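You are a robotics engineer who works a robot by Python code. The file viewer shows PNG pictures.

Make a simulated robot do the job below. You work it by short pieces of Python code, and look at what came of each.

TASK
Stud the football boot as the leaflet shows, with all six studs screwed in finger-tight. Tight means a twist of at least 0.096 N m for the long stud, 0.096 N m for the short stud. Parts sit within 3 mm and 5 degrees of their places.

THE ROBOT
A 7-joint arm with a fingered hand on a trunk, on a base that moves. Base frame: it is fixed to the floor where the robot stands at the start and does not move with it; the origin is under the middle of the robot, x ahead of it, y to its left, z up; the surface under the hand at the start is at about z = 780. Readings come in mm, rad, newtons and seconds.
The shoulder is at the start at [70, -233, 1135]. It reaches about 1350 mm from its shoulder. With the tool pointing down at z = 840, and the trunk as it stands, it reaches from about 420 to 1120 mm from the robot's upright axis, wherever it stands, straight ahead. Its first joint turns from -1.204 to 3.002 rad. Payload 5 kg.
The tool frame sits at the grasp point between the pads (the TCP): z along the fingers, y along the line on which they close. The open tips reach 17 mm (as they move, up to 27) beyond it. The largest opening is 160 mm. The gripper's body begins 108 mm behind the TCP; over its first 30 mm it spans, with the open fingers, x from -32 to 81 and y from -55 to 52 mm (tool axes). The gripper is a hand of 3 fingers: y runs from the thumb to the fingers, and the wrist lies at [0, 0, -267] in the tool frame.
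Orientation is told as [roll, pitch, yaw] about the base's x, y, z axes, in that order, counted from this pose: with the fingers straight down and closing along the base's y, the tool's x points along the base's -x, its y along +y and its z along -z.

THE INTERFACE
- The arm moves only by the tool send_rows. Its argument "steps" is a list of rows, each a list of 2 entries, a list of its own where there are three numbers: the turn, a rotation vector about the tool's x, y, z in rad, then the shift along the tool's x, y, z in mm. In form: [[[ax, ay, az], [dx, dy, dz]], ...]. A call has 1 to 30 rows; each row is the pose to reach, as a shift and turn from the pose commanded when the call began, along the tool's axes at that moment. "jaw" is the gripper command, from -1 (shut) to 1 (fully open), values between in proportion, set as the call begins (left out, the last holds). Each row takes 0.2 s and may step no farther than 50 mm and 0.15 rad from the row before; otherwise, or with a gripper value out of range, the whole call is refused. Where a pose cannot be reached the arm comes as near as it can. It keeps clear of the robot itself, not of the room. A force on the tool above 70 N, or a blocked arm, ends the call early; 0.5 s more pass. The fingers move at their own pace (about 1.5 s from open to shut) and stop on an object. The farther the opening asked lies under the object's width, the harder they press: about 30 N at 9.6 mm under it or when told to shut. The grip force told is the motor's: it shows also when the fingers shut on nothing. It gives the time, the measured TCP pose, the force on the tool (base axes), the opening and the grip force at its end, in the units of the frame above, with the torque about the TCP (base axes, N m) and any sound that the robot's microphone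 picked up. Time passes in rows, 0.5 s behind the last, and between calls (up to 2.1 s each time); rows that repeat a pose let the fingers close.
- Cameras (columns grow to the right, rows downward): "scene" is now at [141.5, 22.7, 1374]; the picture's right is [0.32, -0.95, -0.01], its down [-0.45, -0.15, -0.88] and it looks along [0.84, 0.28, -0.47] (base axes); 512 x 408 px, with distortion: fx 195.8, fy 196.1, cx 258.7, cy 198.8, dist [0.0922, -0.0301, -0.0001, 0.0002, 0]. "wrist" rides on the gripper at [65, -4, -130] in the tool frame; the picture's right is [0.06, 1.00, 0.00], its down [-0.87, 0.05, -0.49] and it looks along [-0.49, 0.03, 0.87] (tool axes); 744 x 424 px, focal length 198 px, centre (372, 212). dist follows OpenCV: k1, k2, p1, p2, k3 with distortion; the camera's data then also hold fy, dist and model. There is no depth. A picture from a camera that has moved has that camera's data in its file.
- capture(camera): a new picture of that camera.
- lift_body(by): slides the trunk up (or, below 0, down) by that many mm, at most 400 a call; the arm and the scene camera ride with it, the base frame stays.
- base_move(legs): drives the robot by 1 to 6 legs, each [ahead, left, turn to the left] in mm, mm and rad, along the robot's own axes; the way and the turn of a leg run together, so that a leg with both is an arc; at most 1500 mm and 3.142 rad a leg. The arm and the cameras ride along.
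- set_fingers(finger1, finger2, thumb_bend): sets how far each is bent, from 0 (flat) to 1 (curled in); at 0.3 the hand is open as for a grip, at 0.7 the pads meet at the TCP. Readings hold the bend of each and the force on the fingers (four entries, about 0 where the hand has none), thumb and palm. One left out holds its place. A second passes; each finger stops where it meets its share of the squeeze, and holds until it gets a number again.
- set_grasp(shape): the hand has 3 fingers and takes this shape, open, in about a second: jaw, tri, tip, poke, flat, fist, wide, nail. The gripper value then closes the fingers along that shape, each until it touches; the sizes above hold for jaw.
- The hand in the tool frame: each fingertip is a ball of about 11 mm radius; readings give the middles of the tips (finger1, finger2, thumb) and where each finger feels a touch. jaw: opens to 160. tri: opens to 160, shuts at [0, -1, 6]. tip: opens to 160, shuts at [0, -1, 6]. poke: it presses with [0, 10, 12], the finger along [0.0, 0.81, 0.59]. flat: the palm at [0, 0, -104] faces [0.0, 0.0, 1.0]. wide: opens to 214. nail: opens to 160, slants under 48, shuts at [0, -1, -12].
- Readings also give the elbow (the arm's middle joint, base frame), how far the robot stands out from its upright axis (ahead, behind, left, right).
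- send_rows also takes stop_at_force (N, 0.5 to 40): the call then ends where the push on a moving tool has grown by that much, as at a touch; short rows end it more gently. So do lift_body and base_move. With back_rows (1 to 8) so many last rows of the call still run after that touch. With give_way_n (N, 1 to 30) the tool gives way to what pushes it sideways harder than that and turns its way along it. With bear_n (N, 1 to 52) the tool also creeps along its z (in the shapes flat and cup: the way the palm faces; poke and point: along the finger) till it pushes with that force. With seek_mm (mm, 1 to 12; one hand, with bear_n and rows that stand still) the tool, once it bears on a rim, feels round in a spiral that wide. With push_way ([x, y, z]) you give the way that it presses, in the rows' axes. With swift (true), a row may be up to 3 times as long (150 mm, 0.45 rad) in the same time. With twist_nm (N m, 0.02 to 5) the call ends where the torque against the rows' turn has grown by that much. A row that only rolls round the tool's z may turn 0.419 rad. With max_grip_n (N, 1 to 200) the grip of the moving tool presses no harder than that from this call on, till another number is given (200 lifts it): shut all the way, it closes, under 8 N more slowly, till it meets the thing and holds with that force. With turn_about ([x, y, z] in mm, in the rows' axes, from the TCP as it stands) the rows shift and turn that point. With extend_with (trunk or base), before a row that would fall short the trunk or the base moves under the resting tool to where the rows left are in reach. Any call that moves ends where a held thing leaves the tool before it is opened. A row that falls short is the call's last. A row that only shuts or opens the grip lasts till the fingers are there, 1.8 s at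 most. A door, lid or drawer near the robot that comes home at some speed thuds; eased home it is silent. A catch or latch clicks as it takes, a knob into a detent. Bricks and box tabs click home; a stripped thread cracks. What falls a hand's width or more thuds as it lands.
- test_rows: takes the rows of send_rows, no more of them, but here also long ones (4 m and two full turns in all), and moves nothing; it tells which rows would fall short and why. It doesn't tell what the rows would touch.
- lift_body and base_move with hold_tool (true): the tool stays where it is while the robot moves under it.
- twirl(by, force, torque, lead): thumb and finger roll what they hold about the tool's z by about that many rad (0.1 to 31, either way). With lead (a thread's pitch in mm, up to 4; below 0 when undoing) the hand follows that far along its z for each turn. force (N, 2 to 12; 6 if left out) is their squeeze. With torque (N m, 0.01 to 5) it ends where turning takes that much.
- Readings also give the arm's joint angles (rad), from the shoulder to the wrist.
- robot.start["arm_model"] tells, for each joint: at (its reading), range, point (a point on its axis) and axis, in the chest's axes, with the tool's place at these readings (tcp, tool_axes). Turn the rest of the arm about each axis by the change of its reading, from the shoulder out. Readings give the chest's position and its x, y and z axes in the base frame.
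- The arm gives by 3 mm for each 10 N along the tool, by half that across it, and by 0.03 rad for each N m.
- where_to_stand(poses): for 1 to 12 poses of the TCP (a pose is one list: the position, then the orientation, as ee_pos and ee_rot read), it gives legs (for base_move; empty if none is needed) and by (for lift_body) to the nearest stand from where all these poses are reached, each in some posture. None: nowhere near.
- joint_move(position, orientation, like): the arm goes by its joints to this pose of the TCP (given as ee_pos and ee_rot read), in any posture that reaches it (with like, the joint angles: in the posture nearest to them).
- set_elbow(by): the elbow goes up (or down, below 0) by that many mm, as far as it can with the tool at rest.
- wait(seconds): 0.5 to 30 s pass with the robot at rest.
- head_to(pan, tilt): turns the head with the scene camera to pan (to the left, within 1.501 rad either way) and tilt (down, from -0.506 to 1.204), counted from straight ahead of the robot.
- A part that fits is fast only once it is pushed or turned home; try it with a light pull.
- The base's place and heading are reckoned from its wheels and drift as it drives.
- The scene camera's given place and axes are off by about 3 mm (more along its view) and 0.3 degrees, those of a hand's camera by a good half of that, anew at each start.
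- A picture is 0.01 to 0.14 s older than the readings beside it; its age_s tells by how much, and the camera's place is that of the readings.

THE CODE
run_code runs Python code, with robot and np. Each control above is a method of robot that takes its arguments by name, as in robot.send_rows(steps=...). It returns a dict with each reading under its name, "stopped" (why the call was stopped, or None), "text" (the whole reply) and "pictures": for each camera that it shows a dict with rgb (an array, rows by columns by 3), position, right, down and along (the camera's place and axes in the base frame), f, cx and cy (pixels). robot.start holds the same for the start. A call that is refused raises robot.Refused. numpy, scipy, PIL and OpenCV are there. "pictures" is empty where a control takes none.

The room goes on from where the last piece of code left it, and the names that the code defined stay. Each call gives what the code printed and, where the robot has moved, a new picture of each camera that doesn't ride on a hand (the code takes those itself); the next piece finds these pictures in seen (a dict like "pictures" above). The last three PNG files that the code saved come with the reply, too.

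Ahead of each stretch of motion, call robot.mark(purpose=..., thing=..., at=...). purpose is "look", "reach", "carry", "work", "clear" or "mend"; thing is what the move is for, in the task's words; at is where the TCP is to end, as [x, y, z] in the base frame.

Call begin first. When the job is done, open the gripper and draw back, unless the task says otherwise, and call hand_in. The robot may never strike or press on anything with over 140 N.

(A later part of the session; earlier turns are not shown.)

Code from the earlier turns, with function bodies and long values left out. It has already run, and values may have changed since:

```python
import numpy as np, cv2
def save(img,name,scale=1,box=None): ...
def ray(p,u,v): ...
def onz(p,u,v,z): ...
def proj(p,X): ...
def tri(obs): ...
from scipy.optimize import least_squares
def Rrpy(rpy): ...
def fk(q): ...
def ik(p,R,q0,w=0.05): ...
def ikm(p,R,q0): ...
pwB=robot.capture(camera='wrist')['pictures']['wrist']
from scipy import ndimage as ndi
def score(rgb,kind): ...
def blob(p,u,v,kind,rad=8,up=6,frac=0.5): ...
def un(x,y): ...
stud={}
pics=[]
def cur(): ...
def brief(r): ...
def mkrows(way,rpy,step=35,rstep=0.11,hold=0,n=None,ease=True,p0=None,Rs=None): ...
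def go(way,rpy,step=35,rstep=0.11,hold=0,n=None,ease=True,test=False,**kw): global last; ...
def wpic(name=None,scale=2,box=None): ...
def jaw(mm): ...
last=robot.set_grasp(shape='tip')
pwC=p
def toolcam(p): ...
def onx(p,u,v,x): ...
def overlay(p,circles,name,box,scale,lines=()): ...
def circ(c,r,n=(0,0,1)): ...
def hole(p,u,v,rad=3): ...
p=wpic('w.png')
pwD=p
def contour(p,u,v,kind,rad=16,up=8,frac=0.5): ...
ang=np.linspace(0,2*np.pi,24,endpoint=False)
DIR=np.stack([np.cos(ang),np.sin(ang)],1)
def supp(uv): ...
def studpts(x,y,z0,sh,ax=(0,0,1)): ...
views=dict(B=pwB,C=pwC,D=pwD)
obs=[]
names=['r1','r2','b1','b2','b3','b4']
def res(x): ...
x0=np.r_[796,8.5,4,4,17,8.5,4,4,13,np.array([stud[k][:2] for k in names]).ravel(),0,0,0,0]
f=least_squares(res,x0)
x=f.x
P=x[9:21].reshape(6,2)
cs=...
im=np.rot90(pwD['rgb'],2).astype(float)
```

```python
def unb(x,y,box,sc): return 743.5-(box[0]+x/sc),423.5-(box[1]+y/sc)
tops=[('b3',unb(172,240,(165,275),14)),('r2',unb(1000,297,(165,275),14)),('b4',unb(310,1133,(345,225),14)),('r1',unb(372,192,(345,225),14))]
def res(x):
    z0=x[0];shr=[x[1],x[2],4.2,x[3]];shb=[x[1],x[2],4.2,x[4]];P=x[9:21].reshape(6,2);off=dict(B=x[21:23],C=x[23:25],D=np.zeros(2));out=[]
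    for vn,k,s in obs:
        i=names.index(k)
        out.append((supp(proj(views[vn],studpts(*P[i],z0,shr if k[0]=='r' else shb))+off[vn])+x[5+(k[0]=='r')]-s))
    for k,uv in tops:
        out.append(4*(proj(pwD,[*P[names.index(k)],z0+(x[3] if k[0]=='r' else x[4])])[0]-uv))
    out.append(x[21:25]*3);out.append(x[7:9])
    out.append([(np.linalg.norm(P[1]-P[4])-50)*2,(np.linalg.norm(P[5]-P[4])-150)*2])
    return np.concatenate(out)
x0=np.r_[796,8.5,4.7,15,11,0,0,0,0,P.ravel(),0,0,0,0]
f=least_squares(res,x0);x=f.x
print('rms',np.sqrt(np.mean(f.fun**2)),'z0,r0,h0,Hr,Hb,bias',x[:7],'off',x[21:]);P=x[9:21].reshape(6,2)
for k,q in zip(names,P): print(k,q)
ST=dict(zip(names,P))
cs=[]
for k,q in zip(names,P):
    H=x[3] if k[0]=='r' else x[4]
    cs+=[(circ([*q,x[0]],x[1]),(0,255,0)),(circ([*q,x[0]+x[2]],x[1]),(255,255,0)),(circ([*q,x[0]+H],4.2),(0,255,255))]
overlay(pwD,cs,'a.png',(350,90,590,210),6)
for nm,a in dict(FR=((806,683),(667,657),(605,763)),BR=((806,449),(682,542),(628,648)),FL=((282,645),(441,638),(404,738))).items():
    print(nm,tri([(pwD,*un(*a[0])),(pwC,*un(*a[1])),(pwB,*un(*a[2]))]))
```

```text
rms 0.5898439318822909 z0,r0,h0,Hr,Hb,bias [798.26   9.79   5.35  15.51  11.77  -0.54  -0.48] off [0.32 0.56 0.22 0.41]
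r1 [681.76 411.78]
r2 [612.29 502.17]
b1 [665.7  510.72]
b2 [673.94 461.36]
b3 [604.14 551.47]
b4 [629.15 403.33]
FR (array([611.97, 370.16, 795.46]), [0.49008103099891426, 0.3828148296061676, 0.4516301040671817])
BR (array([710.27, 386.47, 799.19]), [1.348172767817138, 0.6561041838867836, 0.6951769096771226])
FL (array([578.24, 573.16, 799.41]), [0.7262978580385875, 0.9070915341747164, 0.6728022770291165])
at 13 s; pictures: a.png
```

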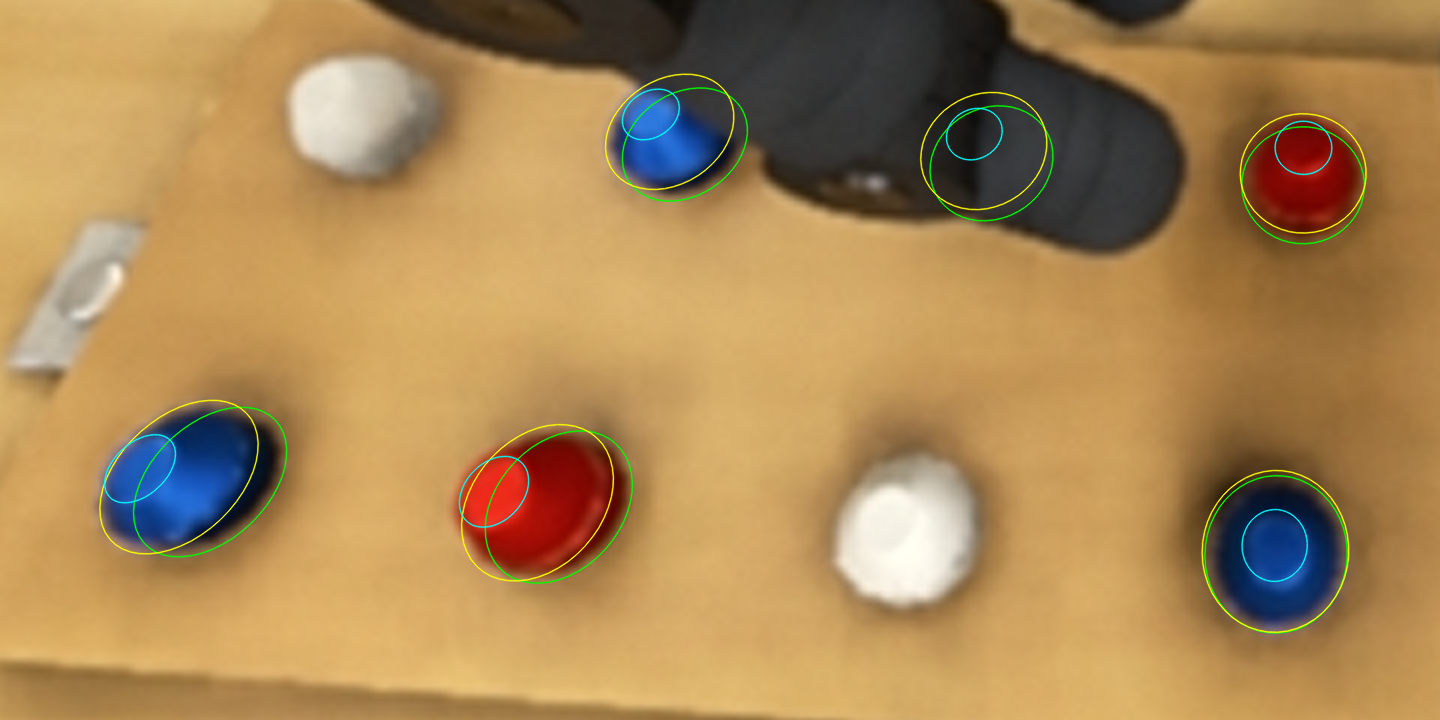

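```python
robot.mark(purpose="reach",thing="long stud (red) in the rack",at=[682.5,408.8,815])
go([[682.5,408.8,819]],[0,0,0.17],n=4,jaw=jaw(24))
go([last['ee_pos']-np.array([0,0,8.])],None,n=8,ease=False,stop_at_force=2)
print(last['text'])
p=wpic('a.png',9,(300,180,450,280));pwE=p
cn=contour(p,*proj(p,[*ST['r1'],804])[0],'redG');tc=toolcam(p)
cs=[(circ([*ST['r1'],798],9),(0,255,0)),(circ([*ST['r1'],803],9),(255,255,0)),(circ([*ST['r1'],813.5],4.2),(0,255,255))]
overlay(p,cs,'b.png',(330,160,420,230),12)
```

```text
{'stopped': None, 't': 14.5, 'ee_pos': [682.4, 408.3, 819.3], 'ee_rot': [0.003, 0.0, 0.172], 'wrist_force': [0.1, 0.2, 0.1], 'ft_torque': [0.01, -0.01, -0.01], 'opening': 24.5, 'finger_force': 0.0, 'fingertips': [[15.1, 22.1, 5.4], [-15.4, 21.4, 6.3], [0.1, -23.7, 5.3]], 'finger forces': [0.0, 0.1, 0.0, 0.1, 0.2, 0.0], 'joint angles': [-0.733, 2.377, 0.457, 2.108, -0.902, 0.267, 1.136]}
    ["joints allow a turn about the tool's z of: [1.92, -4.189]"]
{'stopped': "stopped in row 8: the force on the tool changed by as much as was asked; the commanded pose now lies on the row's line, as far along as the tool got", 't': 16.5, 'ee_pos': [683.4, 410.2, 811.7], 'ee_rot': [0.005, 0.0, 0.172], 'wrist_force': [-0.3, 0.3, 3.4], 'ft_torque': [0.06, -0.02, -0.01], 'opening': 24.4, 'finger_force': 0.1, 'fingertips': [[15.1, 22.1, 5.4], [-15.4, 21.4, 6.3], [0.1, -23.7, 5.3]], 'finger forces': [2.6, 0.0, 0.1, 0.1, 0.0, 0.0], 'joint angles': [-0.745, 2.379, 0.457, 2.107, -0.895, 0.258, 1.136]}
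    ['touch: [[15.6, 20.0, 19.2], -, -]', "joints allow a turn about the tool's z of: [1.92, -4.189]", "stopped in row 8: the force on the tool changed by as much as was asked; the commanded pose now lies on the row's line, as far along as the tool got"]
t: 16.5
ee_pos: [683.4, 410.2, 811.7]
ee_rot: [0.005, 0.0, 0.172]
wrist_force: [-0.3, 0.3, 3.4]
ft_torque: [0.06, -0.02, -0.01]
opening: 24.4
finger_force: 0.1
shape: tip
bend: [0.64, 0.64, 0.64]
finger forces: [2.6, 0.0, 0.1, 0.1, 0.0, 0.0]
fingertips: [[15.1, 22.1, 5.4], [-15.4, 21.4, 6.3], [0.1, -23.7, 5.3]]
touch: [[15.6, 20.0, 19.2], -, -]
joint angles: [-0.745, 2.379, 0.457, 2.107, -0.895, 0.258, 1.136]
elbow: [466.1, 125.7, 1419.1]
joints allow a turn about the tool's z of: [1.92, -4.189]
trunk travel left (down, up): [-526.0, 414.0]
robot x, y, heading: [-24.2, 647.6, 0.205]
stands out: [704.0, 280.0, 280.0, 716.0]
chest position: [-20.6, 642.9, 1135.3]
chest axes: [[0.9799, 0.1993, -0.0036], [-0.1993, 0.9799, 0.0046], [0.0045, -0.0038, 1.0]]
head pan, tilt: [-0.648, 0.648]
stopped in row 8: the force on the tool changed by as much as was asked; the commanded pose now lies on the row's line, as far along as the tool got
at 17 s; pictures: scene, a.png, b.png
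```

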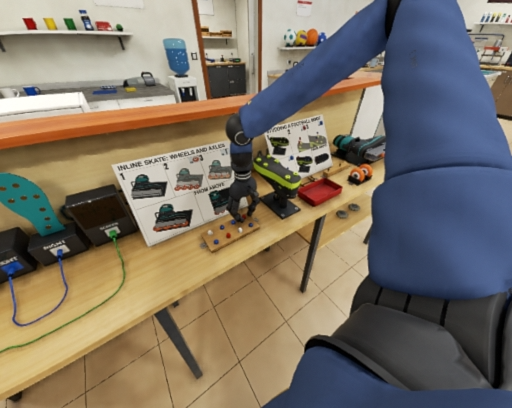

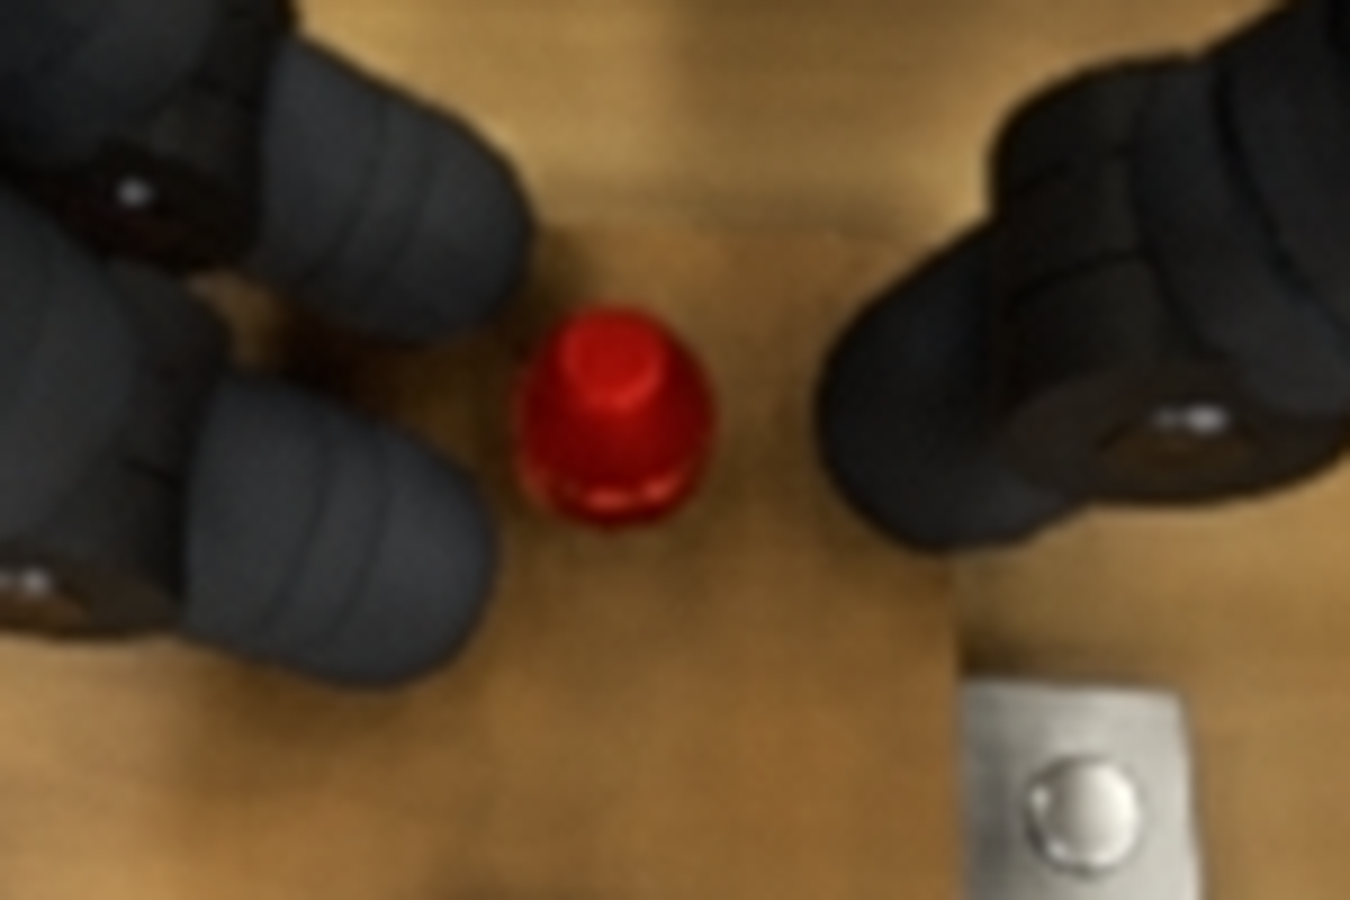

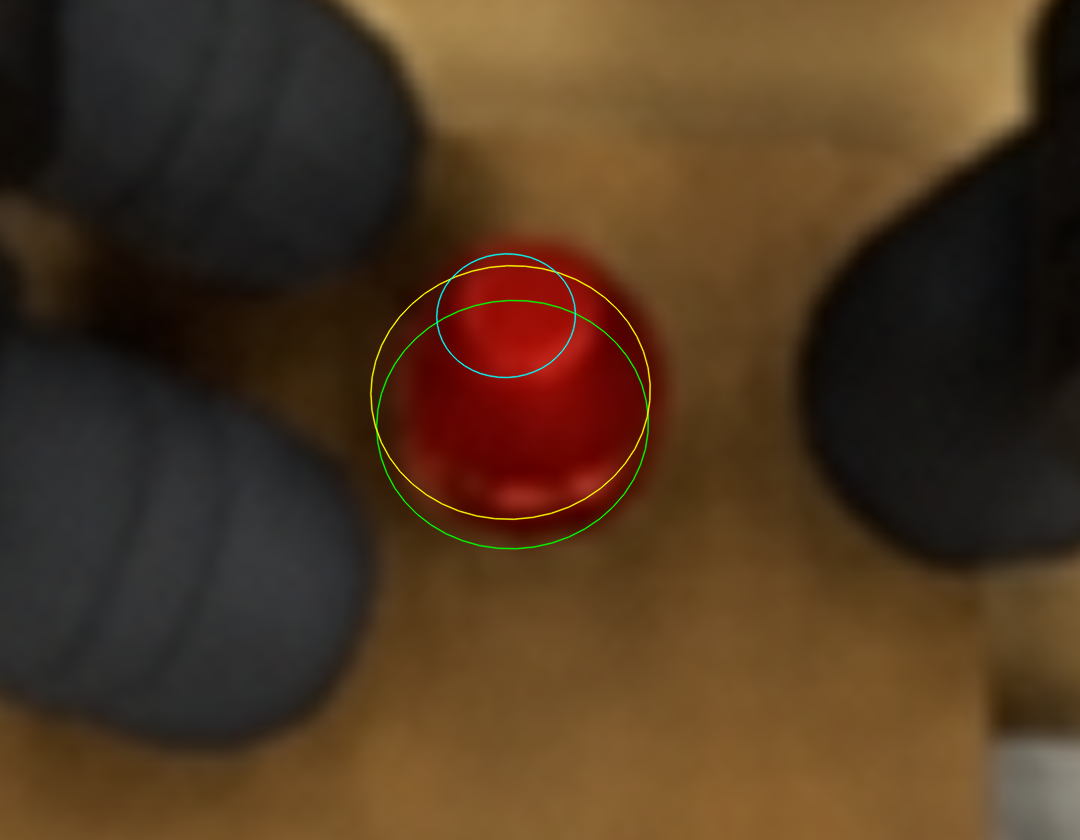

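```python
def rows_call(rows,**kw):
    global last
    last=robot.send_rows(steps=rows,**kw);brief(last);return last
robot.mark(purpose="reach",thing="long stud (red): grip it",at=[683,407.5,812])
rows_call([[[0,0,0],[0,-2.3,-0.8]]]*5,jaw=-1,max_grip_n=7)
p=wpic('a.png',9,(300,180,450,280));pwF=p
```

```text
{'stopped': None, 't': 18.0, 'ee_pos': [683.0, 408.4, 812.3], 'ee_rot': [0.005, 0.0, 0.172], 'wrist_force': [-0.6, 3.3, 1.2], 'ft_torque': [0.04, 0.01, 0.01], 'opening': 10.4, 'finger_force': 6.7, 'fingertips': [[15.8, 6.4, 4.5], [-14.3, 11.9, 6.3], [0.0, -15.1, 3.3]], 'finger forces': [1.0, 2.7, 0.2, 0.0, 0.6, 0.0], 'joint angles': [-0.74, 2.375, 0.454, 2.107, -0.897, 0.26, 1.133]}
    ['mean force: [0.05, 0.87, 0.42]', 'touch: [[6.9, 5.2, 9.0], [-8.9, 8.2, 9.0], [-1.4, -4.7, 4.9]]', "joints allow a turn about the tool's z of: [1.92, -4.189]"]
at 18 s; pictures: scene, a.png
```

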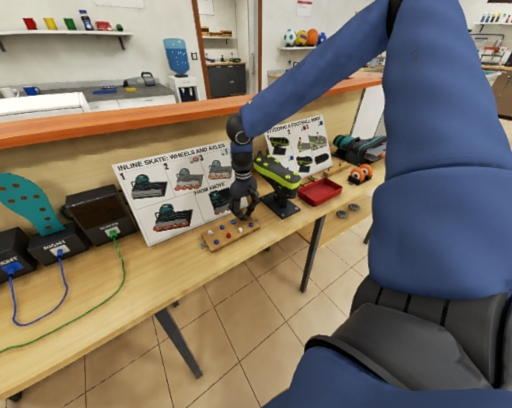

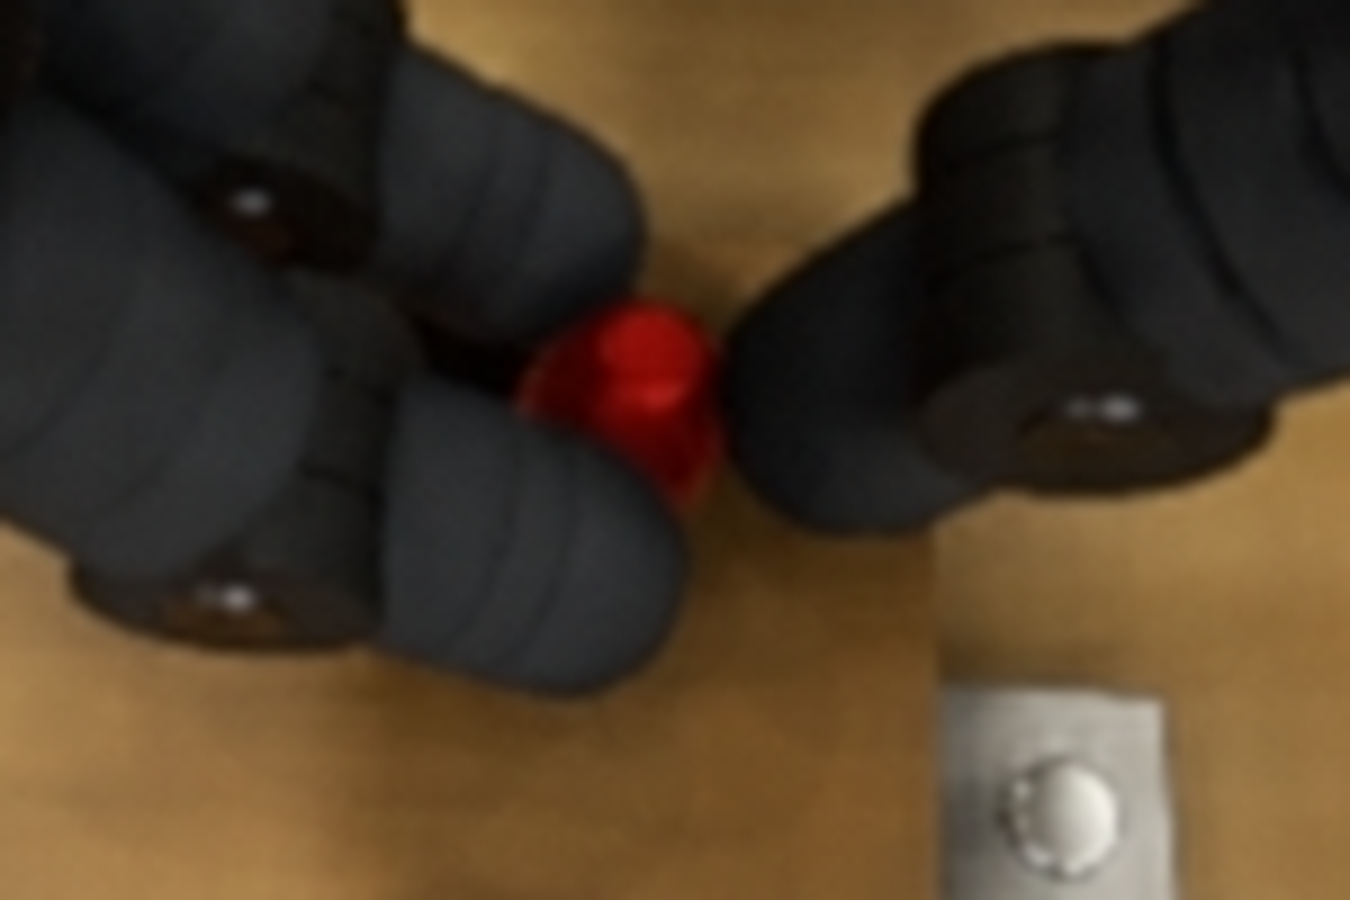

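```python
last=robot.wait(seconds=0.6);brief(last)
p=wpic();pwG=p
def gam(p,g=0.6):
    q=dict(p);q['rgb']=np.clip(255*(p['rgb']/255.)**g,0,255).astype(np.uint8);return q
TC=toolcam(pwD)
def tcam(p):
    q=dict(p)
    for k in('position','right','down','along'): q[k]=TC[k]
    return q
print({k:np.round(np.mean([toolcam(q)[k] for q in pics],0),4).tolist() for k in('position','right','down','along')})
print([toolcam(q)['position'] for q in pics])
for nm,q in (('a.png',pwE),('b.png',pwG)):
    t=gam(tcam(q))
    overlay(t,[(circ(c,11,c-TC['position']),(0,255,0)) for c in q['tips']]+[(circ([0,0,13],9),(0,255,255)),(circ([0,0,-2],4.2),(255,255,0))],nm,(325,155,425,230),12)
```

```text
{'stopped': None, 't': 18.6, 'ee_pos': [683.0, 408.3, 812.5], 'ee_rot': [0.005, -0.002, 0.172], 'wrist_force': [-1.0, 2.7, 2.2], 'ft_torque': [0.07, -0.02, 0.03], 'opening': 8.5, 'finger_force': 7.0, 'fingertips': [[15.5, 6.1, 5.1], [-14.3, 11.9, 6.3], [-0.7, -14.8, 2.7]], 'finger forces': [1.4, 3.6, 0.0, 0.1, 1.6, 0.0], 'joint angles': [-0.74, 2.375, 0.454, 2.107, -0.897, 0.26, 1.131]}
    ['mean force: [-0.25, 3.34, 1.55]', 'touch: [[7.0, 4.3, 8.5], [-8.5, 7.9, 9.7], [-1.1, -5.2, 5.1]]']
{'position': [65.7505, -4.7848, -130.8205], 'right': [0.0635, 0.998, 0.0003], 'down': [-0.8686, 0.0554, -0.4924], 'along': [-0.4914, 0.031, 0.8704]}
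[array([  65.13,   -3.41, -129.24]), array([  66.1 ,   -4.58, -128.84]), array([  66.53,   -6.06, -130.53]), array([  65.62,   -4.89, -132.73]), array([  65.37,   -4.99, -132.76])]
at 19 s; pictures: scene, a.png, b.png
```

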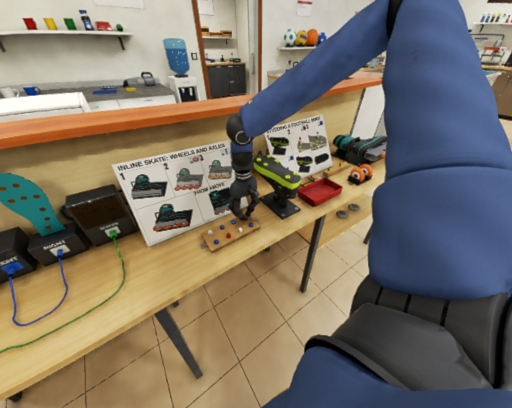

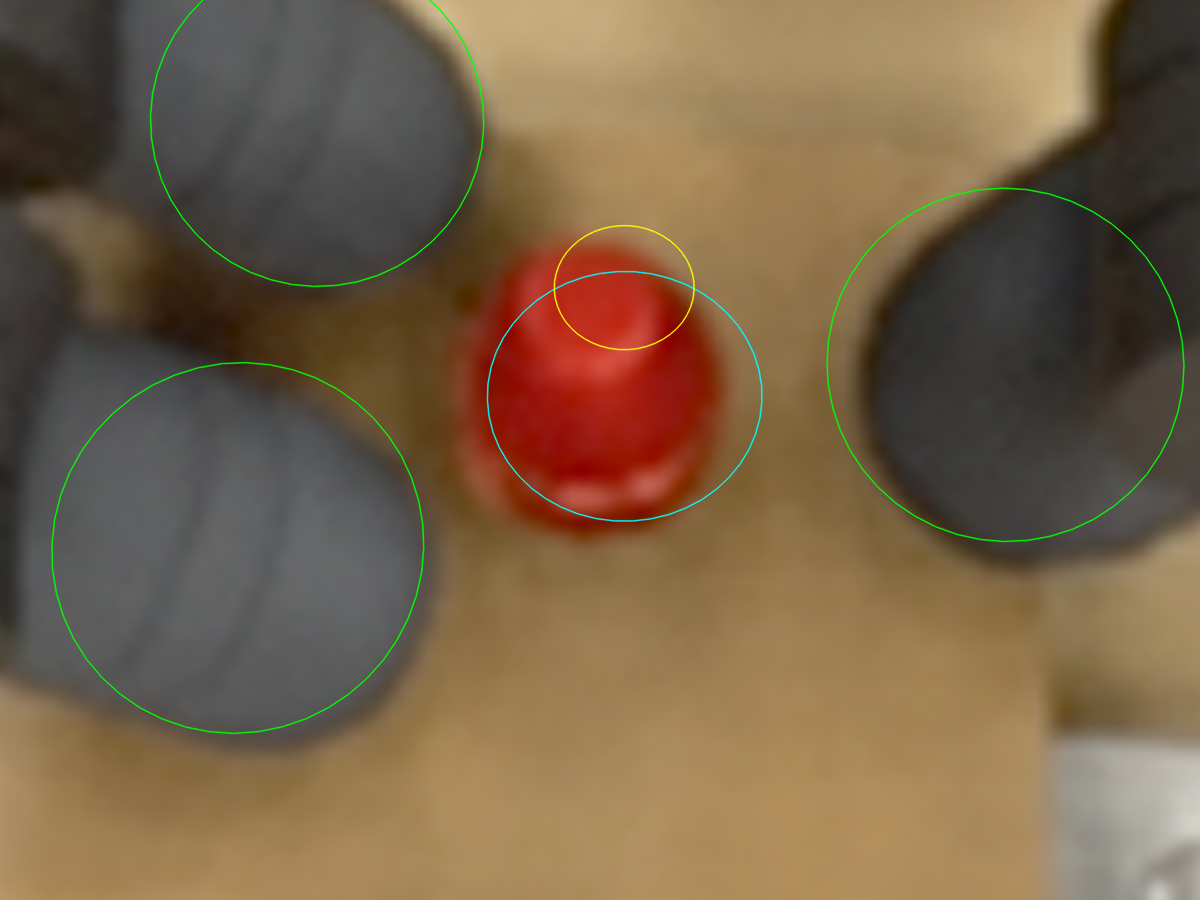

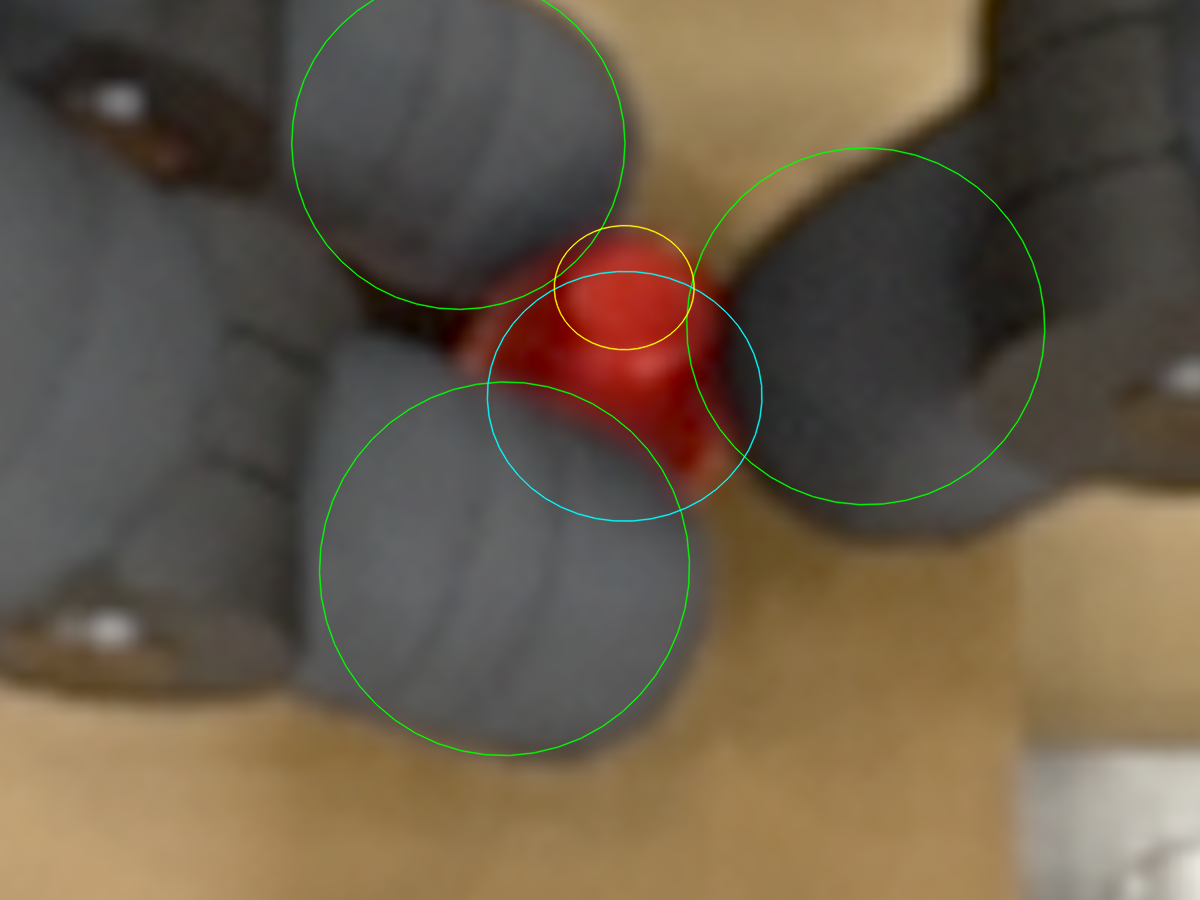

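```python
TC=dict(position=np.array([65.,-4.3,-130.]),right=np.array([0.0635,0.998,0.0003]),down=np.array([-0.8686,0.0554,-0.4924]),along=np.array([-0.4914,0.031,0.8704]),f=198.5,cx=372.,cy=212.)
robot.mark(purpose="mend",thing="long stud (red): grip it anew, upright",at=[683,410,812])
rows_call([[[0,0,0],[-0.3,0.8,0]],[[0,0,0],[-0.6,1.8,0]],[[0,0,0],[-0.6,1.8,0]]],jaw=jaw(16))
p=wpic();pwH=p
def show(q,nm,c=(0,3.2,13),H=15,extra=[],box=(325,155,425,230),sc=12):
    t=gam(tcam(q));c=np.array(c,float)
    overlay(t,[(circ(b,10.5,b-TC['position']),(0,255,0)) for b in q['tips']]+[(circ(c,9),(0,255,255)),(circ(c-[0,0,5],9),(255,255,255)),(circ(c-[0,0,H],4.2),(255,255,0))]+extra,nm,box,sc)
show(p,'a.png')
```

```text
{'stopped': None, 't': 20.7, 'ee_pos': [684.1, 408.6, 812.7], 'ee_rot': [0.005, -0.002, 0.172], 'wrist_force': [-0.2, 1.3, 0.4], 'ft_torque': [0.04, -0.03, 0.02], 'opening': 11.9, 'finger_force': 0.0, 'fingertips': [[14.8, 9.3, 4.9], [-14.7, 16.0, 5.9], [-0.1, -15.6, 3.4]], 'finger forces': [0.1, 1.1, 0.1, 0.0, 0.0, 0.0], 'joint angles': [-0.744, 2.377, 0.456, 2.107, -0.895, 0.258, 1.133]}
    ['touch: [-, [-10.8, 12.6, 16.4], -]', "joints allow a turn about the tool's z of: [1.92, -4.189]"]
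at 21 s; pictures: scene, a.png
```

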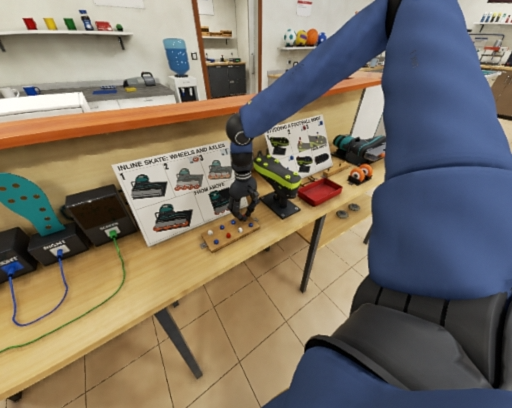

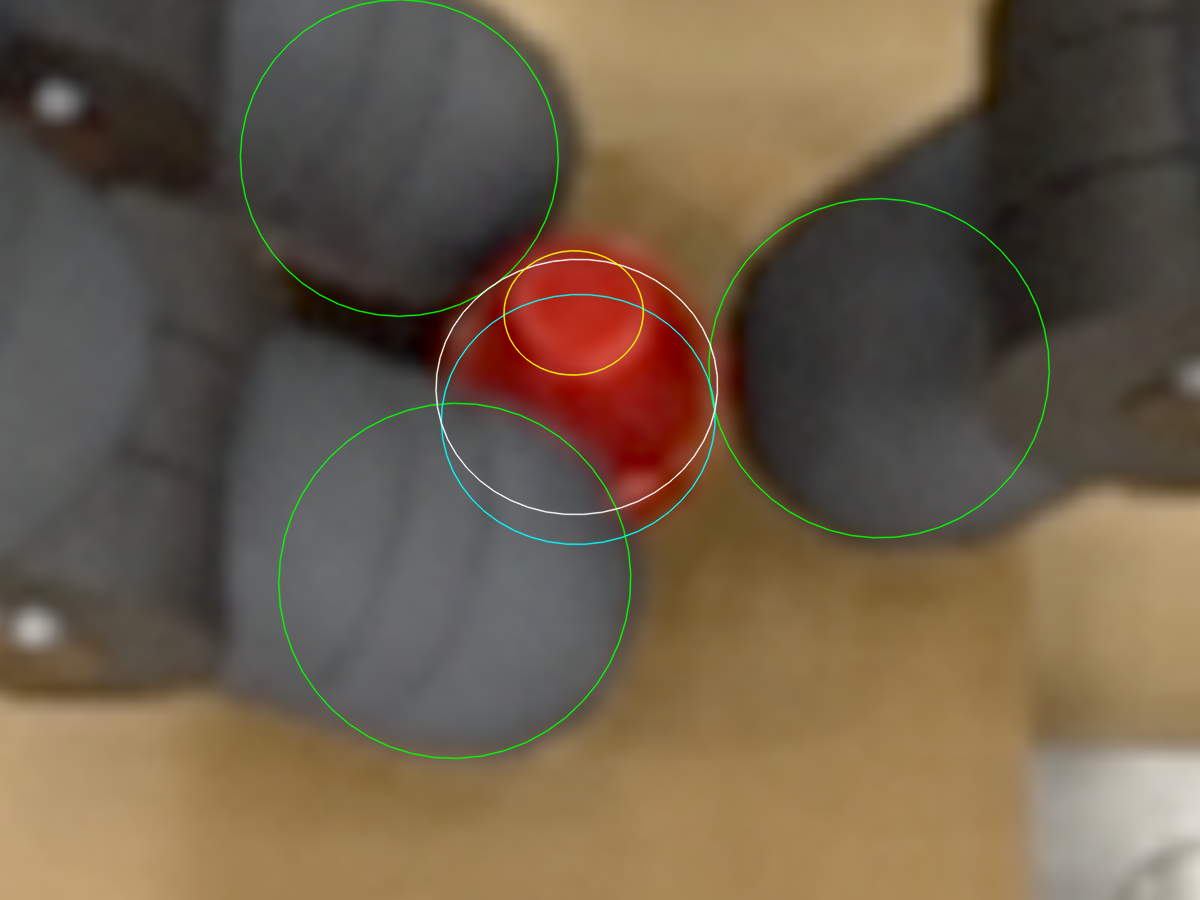

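```python
rows_call([[[0,0,0],[0,0,-0.6]]]*3)
p=wpic();pwI=p
show(p,'a.png',c=(0,3.2,15))
```

```text
{'stopped': None, 't': 21.4, 'ee_pos': [684.2, 408.2, 813.1], 'ee_rot': [0.003, 0.0, 0.172], 'wrist_force': [-0.1, 0.1, -0.2], 'ft_torque': [0.02, -0.01, 0.01], 'opening': 12.7, 'finger_force': 0.1, 'fingertips': [[14.8, 9.3, 4.9], [-14.7, 16.0, 5.9], [-0.1, -15.6, 3.4]], 'finger forces': [0.1, 0.4, 0.1, 0.1, 0.1, 0.1], 'joint angles': [-0.742, 2.377, 0.456, 2.105, -0.897, 0.26, 1.133]}
    ['mean force: [0.32, 0.47, 0.1]', 'touch: [-, [-8.3, 10.3, 9.5], -]', "joints allow a turn about the tool's z of: [1.92, -4.189]"]
at 22 s; pictures: scene, a.png
```

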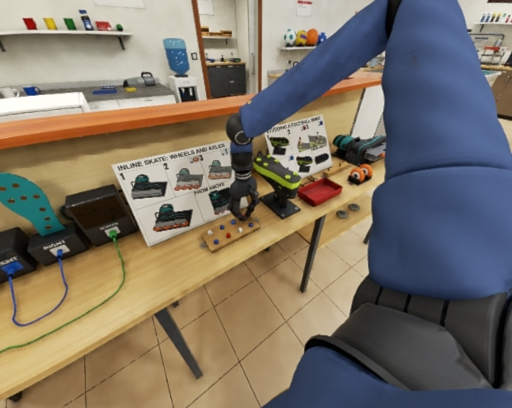

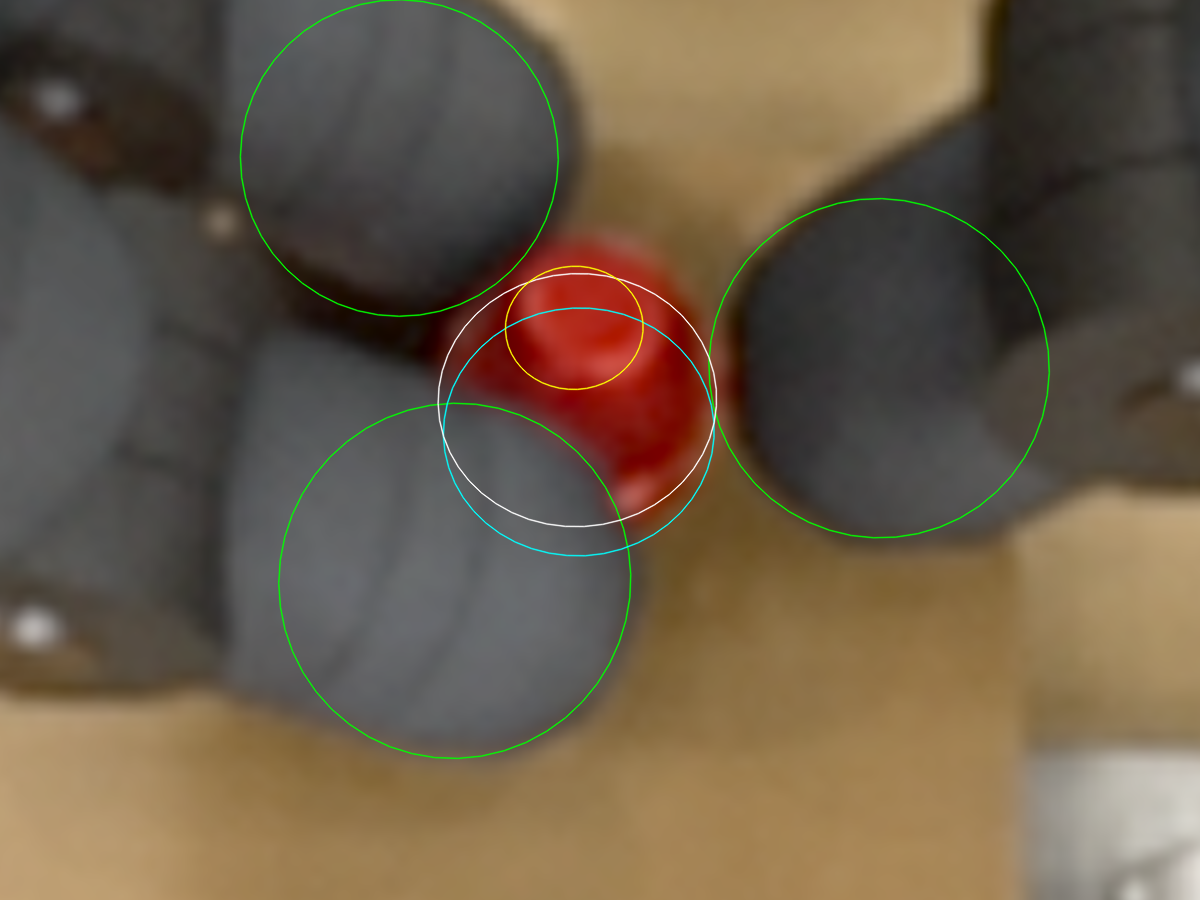

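```python
rows_call([[[0,0,0],[0,0,0]]]*2,jaw=jaw(25))
print(last['bend'])
p=wpic();pwJ=p
show(p,'a.png',c=(0,3.2,15))
show(pwE,'b.png',c=(0,3.2,15))
```

```text
{'stopped': None, 't': 22.4, 'ee_pos': [684.2, 408.2, 813.1], 'ee_rot': [0.003, 0.0, 0.172], 'wrist_force': [-0.9, 0.7, -0.5], 'ft_torque': [-0.01, 0.0, -0.02], 'opening': 25.3, 'finger_force': 0.1, 'fingertips': [[15.6, 22.3, 5.6], [-14.5, 22.8, 6.1], [-0.3, -24.1, 5.1]], 'finger forces': [0.0, 0.0, 0.0, 0.0, 0.1, 0.1], 'joint angles': [-0.742, 2.377, 0.456, 2.105, -0.897, 0.26, 1.133]}
    ['mean force: [0.09, 0.04, -0.41]', "joints allow a turn about the tool's z of: [1.92, -4.189]"]
[0.64, 0.64, 0.64]
at 22 s; pictures: scene, a.png, b.png
```

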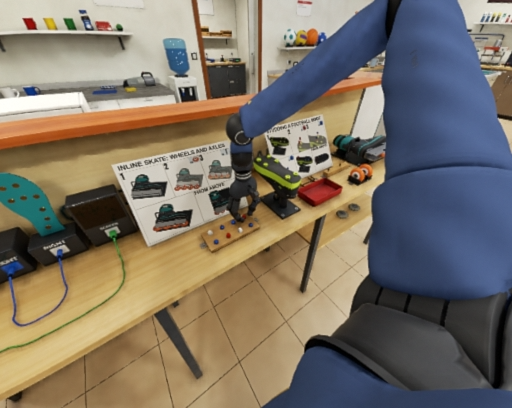

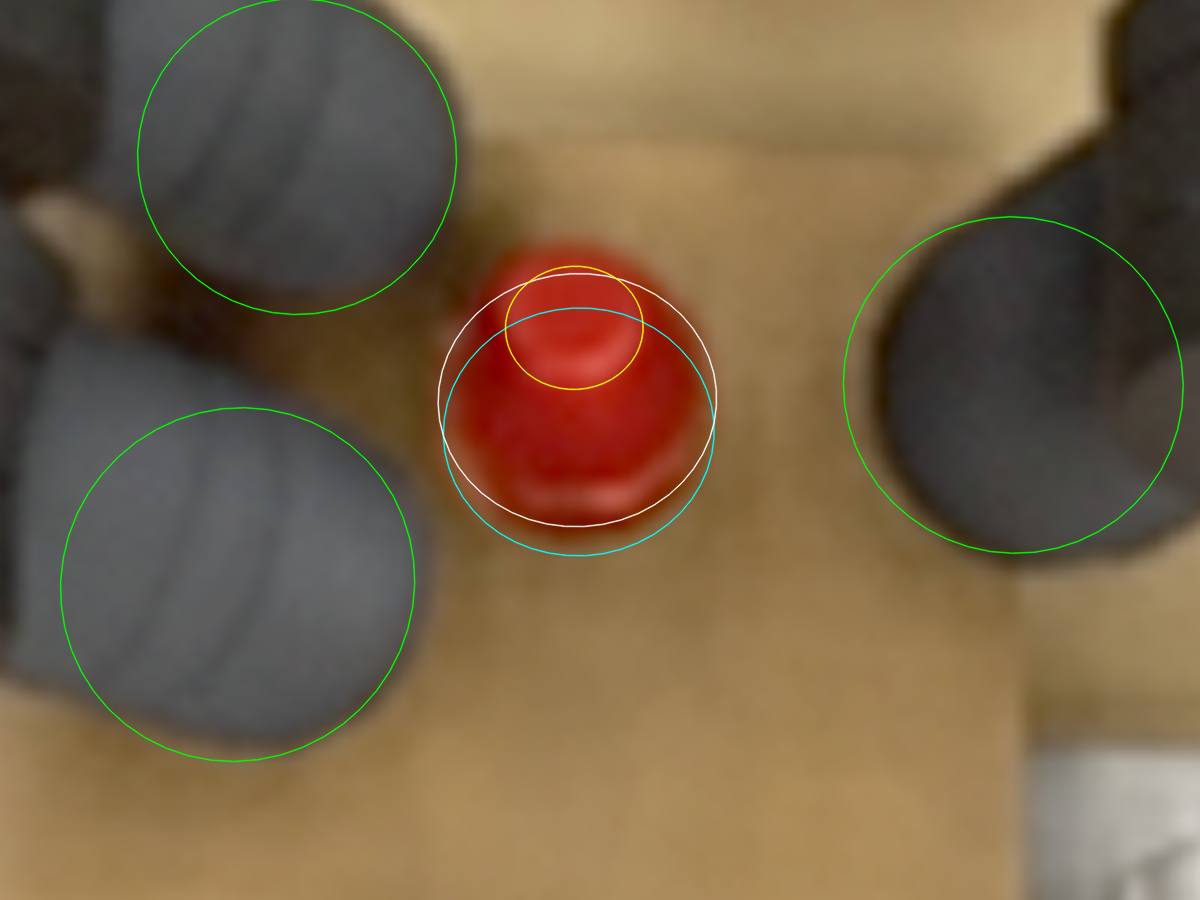

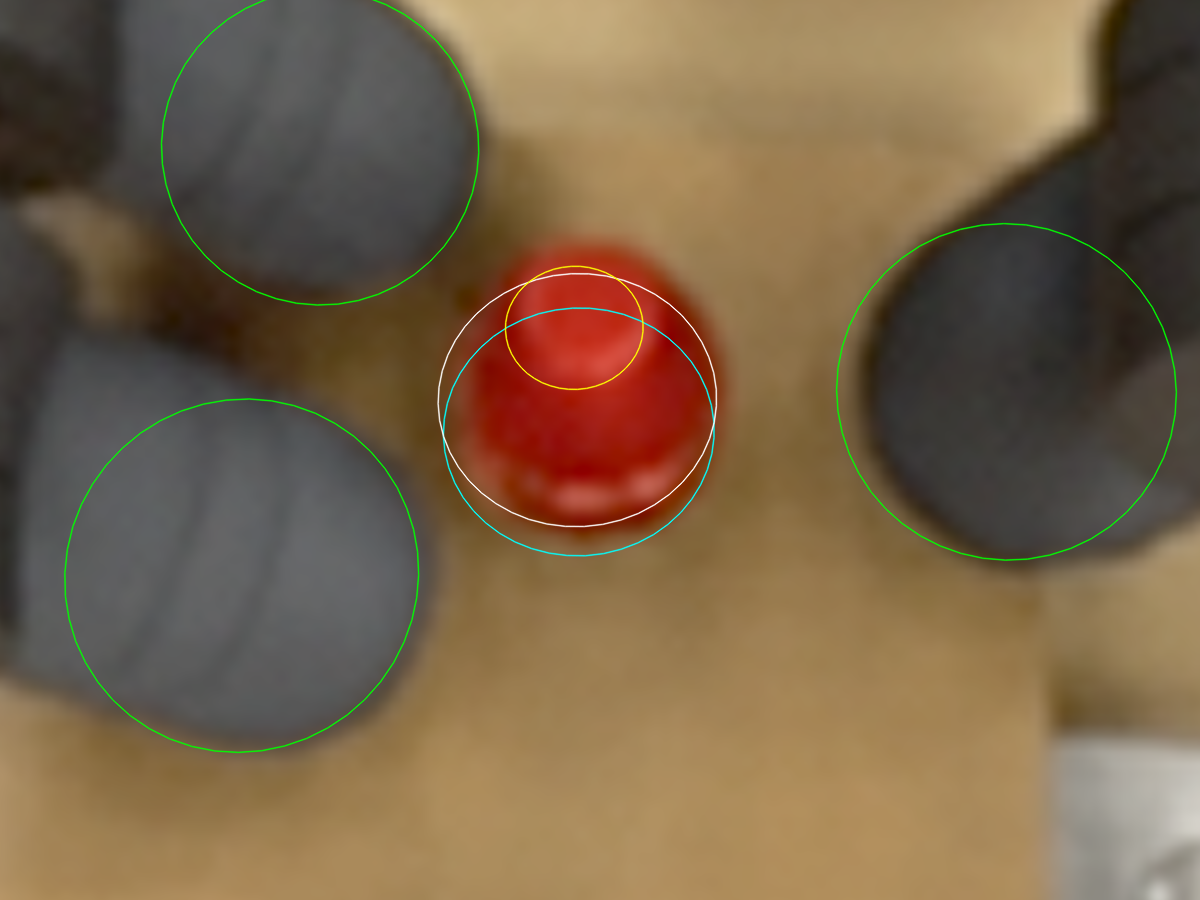

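```python
rows_call([[[0,0,0],[-2.0,1.0,0]]]*3)
p=wpic();pwK=p
show(p,'a.png',c=(0,3.2,15))
def cen(p,kind='redG',uv=(378,192)):
    cn=contour(p,*uv,kind,rad=20);M=cv2.moments(cn.astype(np.float32));return np.array([M['m10']/M['m00'],M['m01']/M['m00']]),cn.min(0),cn.max(0)
def redmask(p,box=(350,165,405,220),up=8,kind='red',th=None):
    s=score(p['rgb'],kind)[box[1]:box[3],box[0]:box[2]];c=cv2.resize(s,None,fx=up,fy=up,interpolation=cv2.INTER_CUBIC)
    if th is None: th=150 if kind=='red' else 20
    m=ndi.binary_fill_holes(c>th);l,n=ndi.label(m);k=np.argmax(ndi.sum(m,l,range(1,n+1)))+1
    yy,xx=np.nonzero(l==k);xx=(xx+.5)/up-.5+box[0];yy=(yy+.5)/up-.5+box[1]
    return np.array([xx.mean(),yy.mean()]),np.array([xx.min(),xx.max(),yy.min(),yy.max()])
for q in (pwE,pwJ,pwK): print(redmask(q))
```

```text
{'stopped': None, 't': 23.1, 'ee_pos': [684.6, 410.7, 812.5], 'ee_rot': [0.003, 0.0, 0.172], 'wrist_force': [-0.3, -0.5, 0.4], 'ft_torque': [-0.02, 0.01, 0.0], 'opening': 25.3, 'finger_force': 0.1, 'fingertips': [[15.6, 22.3, 5.6], [-14.5, 22.8, 6.1], [-0.3, -24.1, 5.1]], 'finger forces': [0.1, 0.4, 0.0, 0.0, 0.0, 0.1], 'joint angles': [-0.745, 2.382, 0.457, 2.103, -0.895, 0.26, 1.134]}
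    ['mean force: [0.07, 0.45, 0.24]', 'touch: [-, [-12.5, 21.9, 19.1], -]', "joints allow a turn about the tool's z of: [1.92, -4.189]"]
(array([375.25, 196.91]), array([364.94, 385.19, 185.19, 208.56]))
(array([376.71, 197.09]), array([366.44, 386.56, 185.19, 208.44]))
(array([374.36, 194.71]), array([364.06, 384.44, 182.94, 206.31]))
at 23 s; pictures: scene, a.png
```

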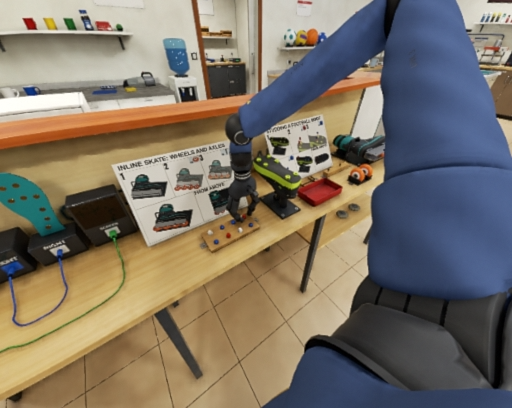

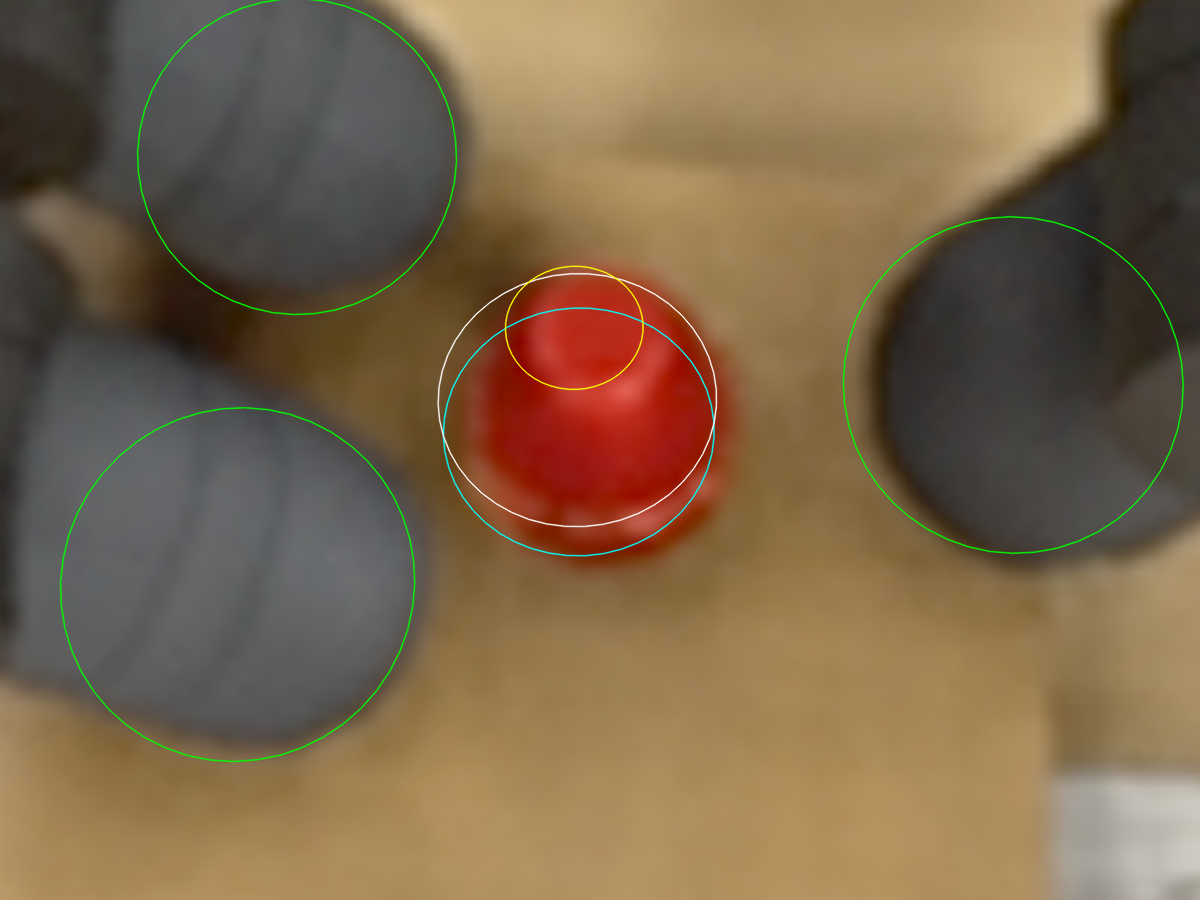

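```python
robot.mark(purpose="reach",thing="long stud (red): grip it",at=[684.5,410,812.5])
rows_call([[[0,0,0],[-0.2,-0.2,-0.2]]]*8,jaw=-1,max_grip_n=7)
p=wpic();pwM=p
show(p,'a.png',c=(0,3.2,15))
```

```text
{'stopped': None, 't': 26.5, 'ee_pos': [686.5, 409.1, 814.3], 'ee_rot': [0.005, 0.0, 0.172], 'wrist_force': [0.1, 2.1, 0.9], 'ft_torque': [0.06, 0.02, -0.03], 'opening': 7.5, 'finger_force': 6.8, 'fingertips': [[14.7, 7.7, 5.2], [-14.9, 9.4, 6.6], [-0.3, -16.4, 2.5]], 'finger forces': [2.4, 2.8, 0.1, 0.0, 2.1, 0.0], 'joint angles': [-0.745, 2.381, 0.457, 2.101, -0.895, 0.262, 1.134]}
    ['mean force: [-0.48, 2.59, 0.73]', 'touch: [[8.0, 5.0, 8.5], [-7.4, 5.3, 9.6], [0.6, -6.7, 5.2]]', "joints allow a turn about the tool's z of: [1.92, -4.189]"]
at 27 s; pictures: scene, a.png
```

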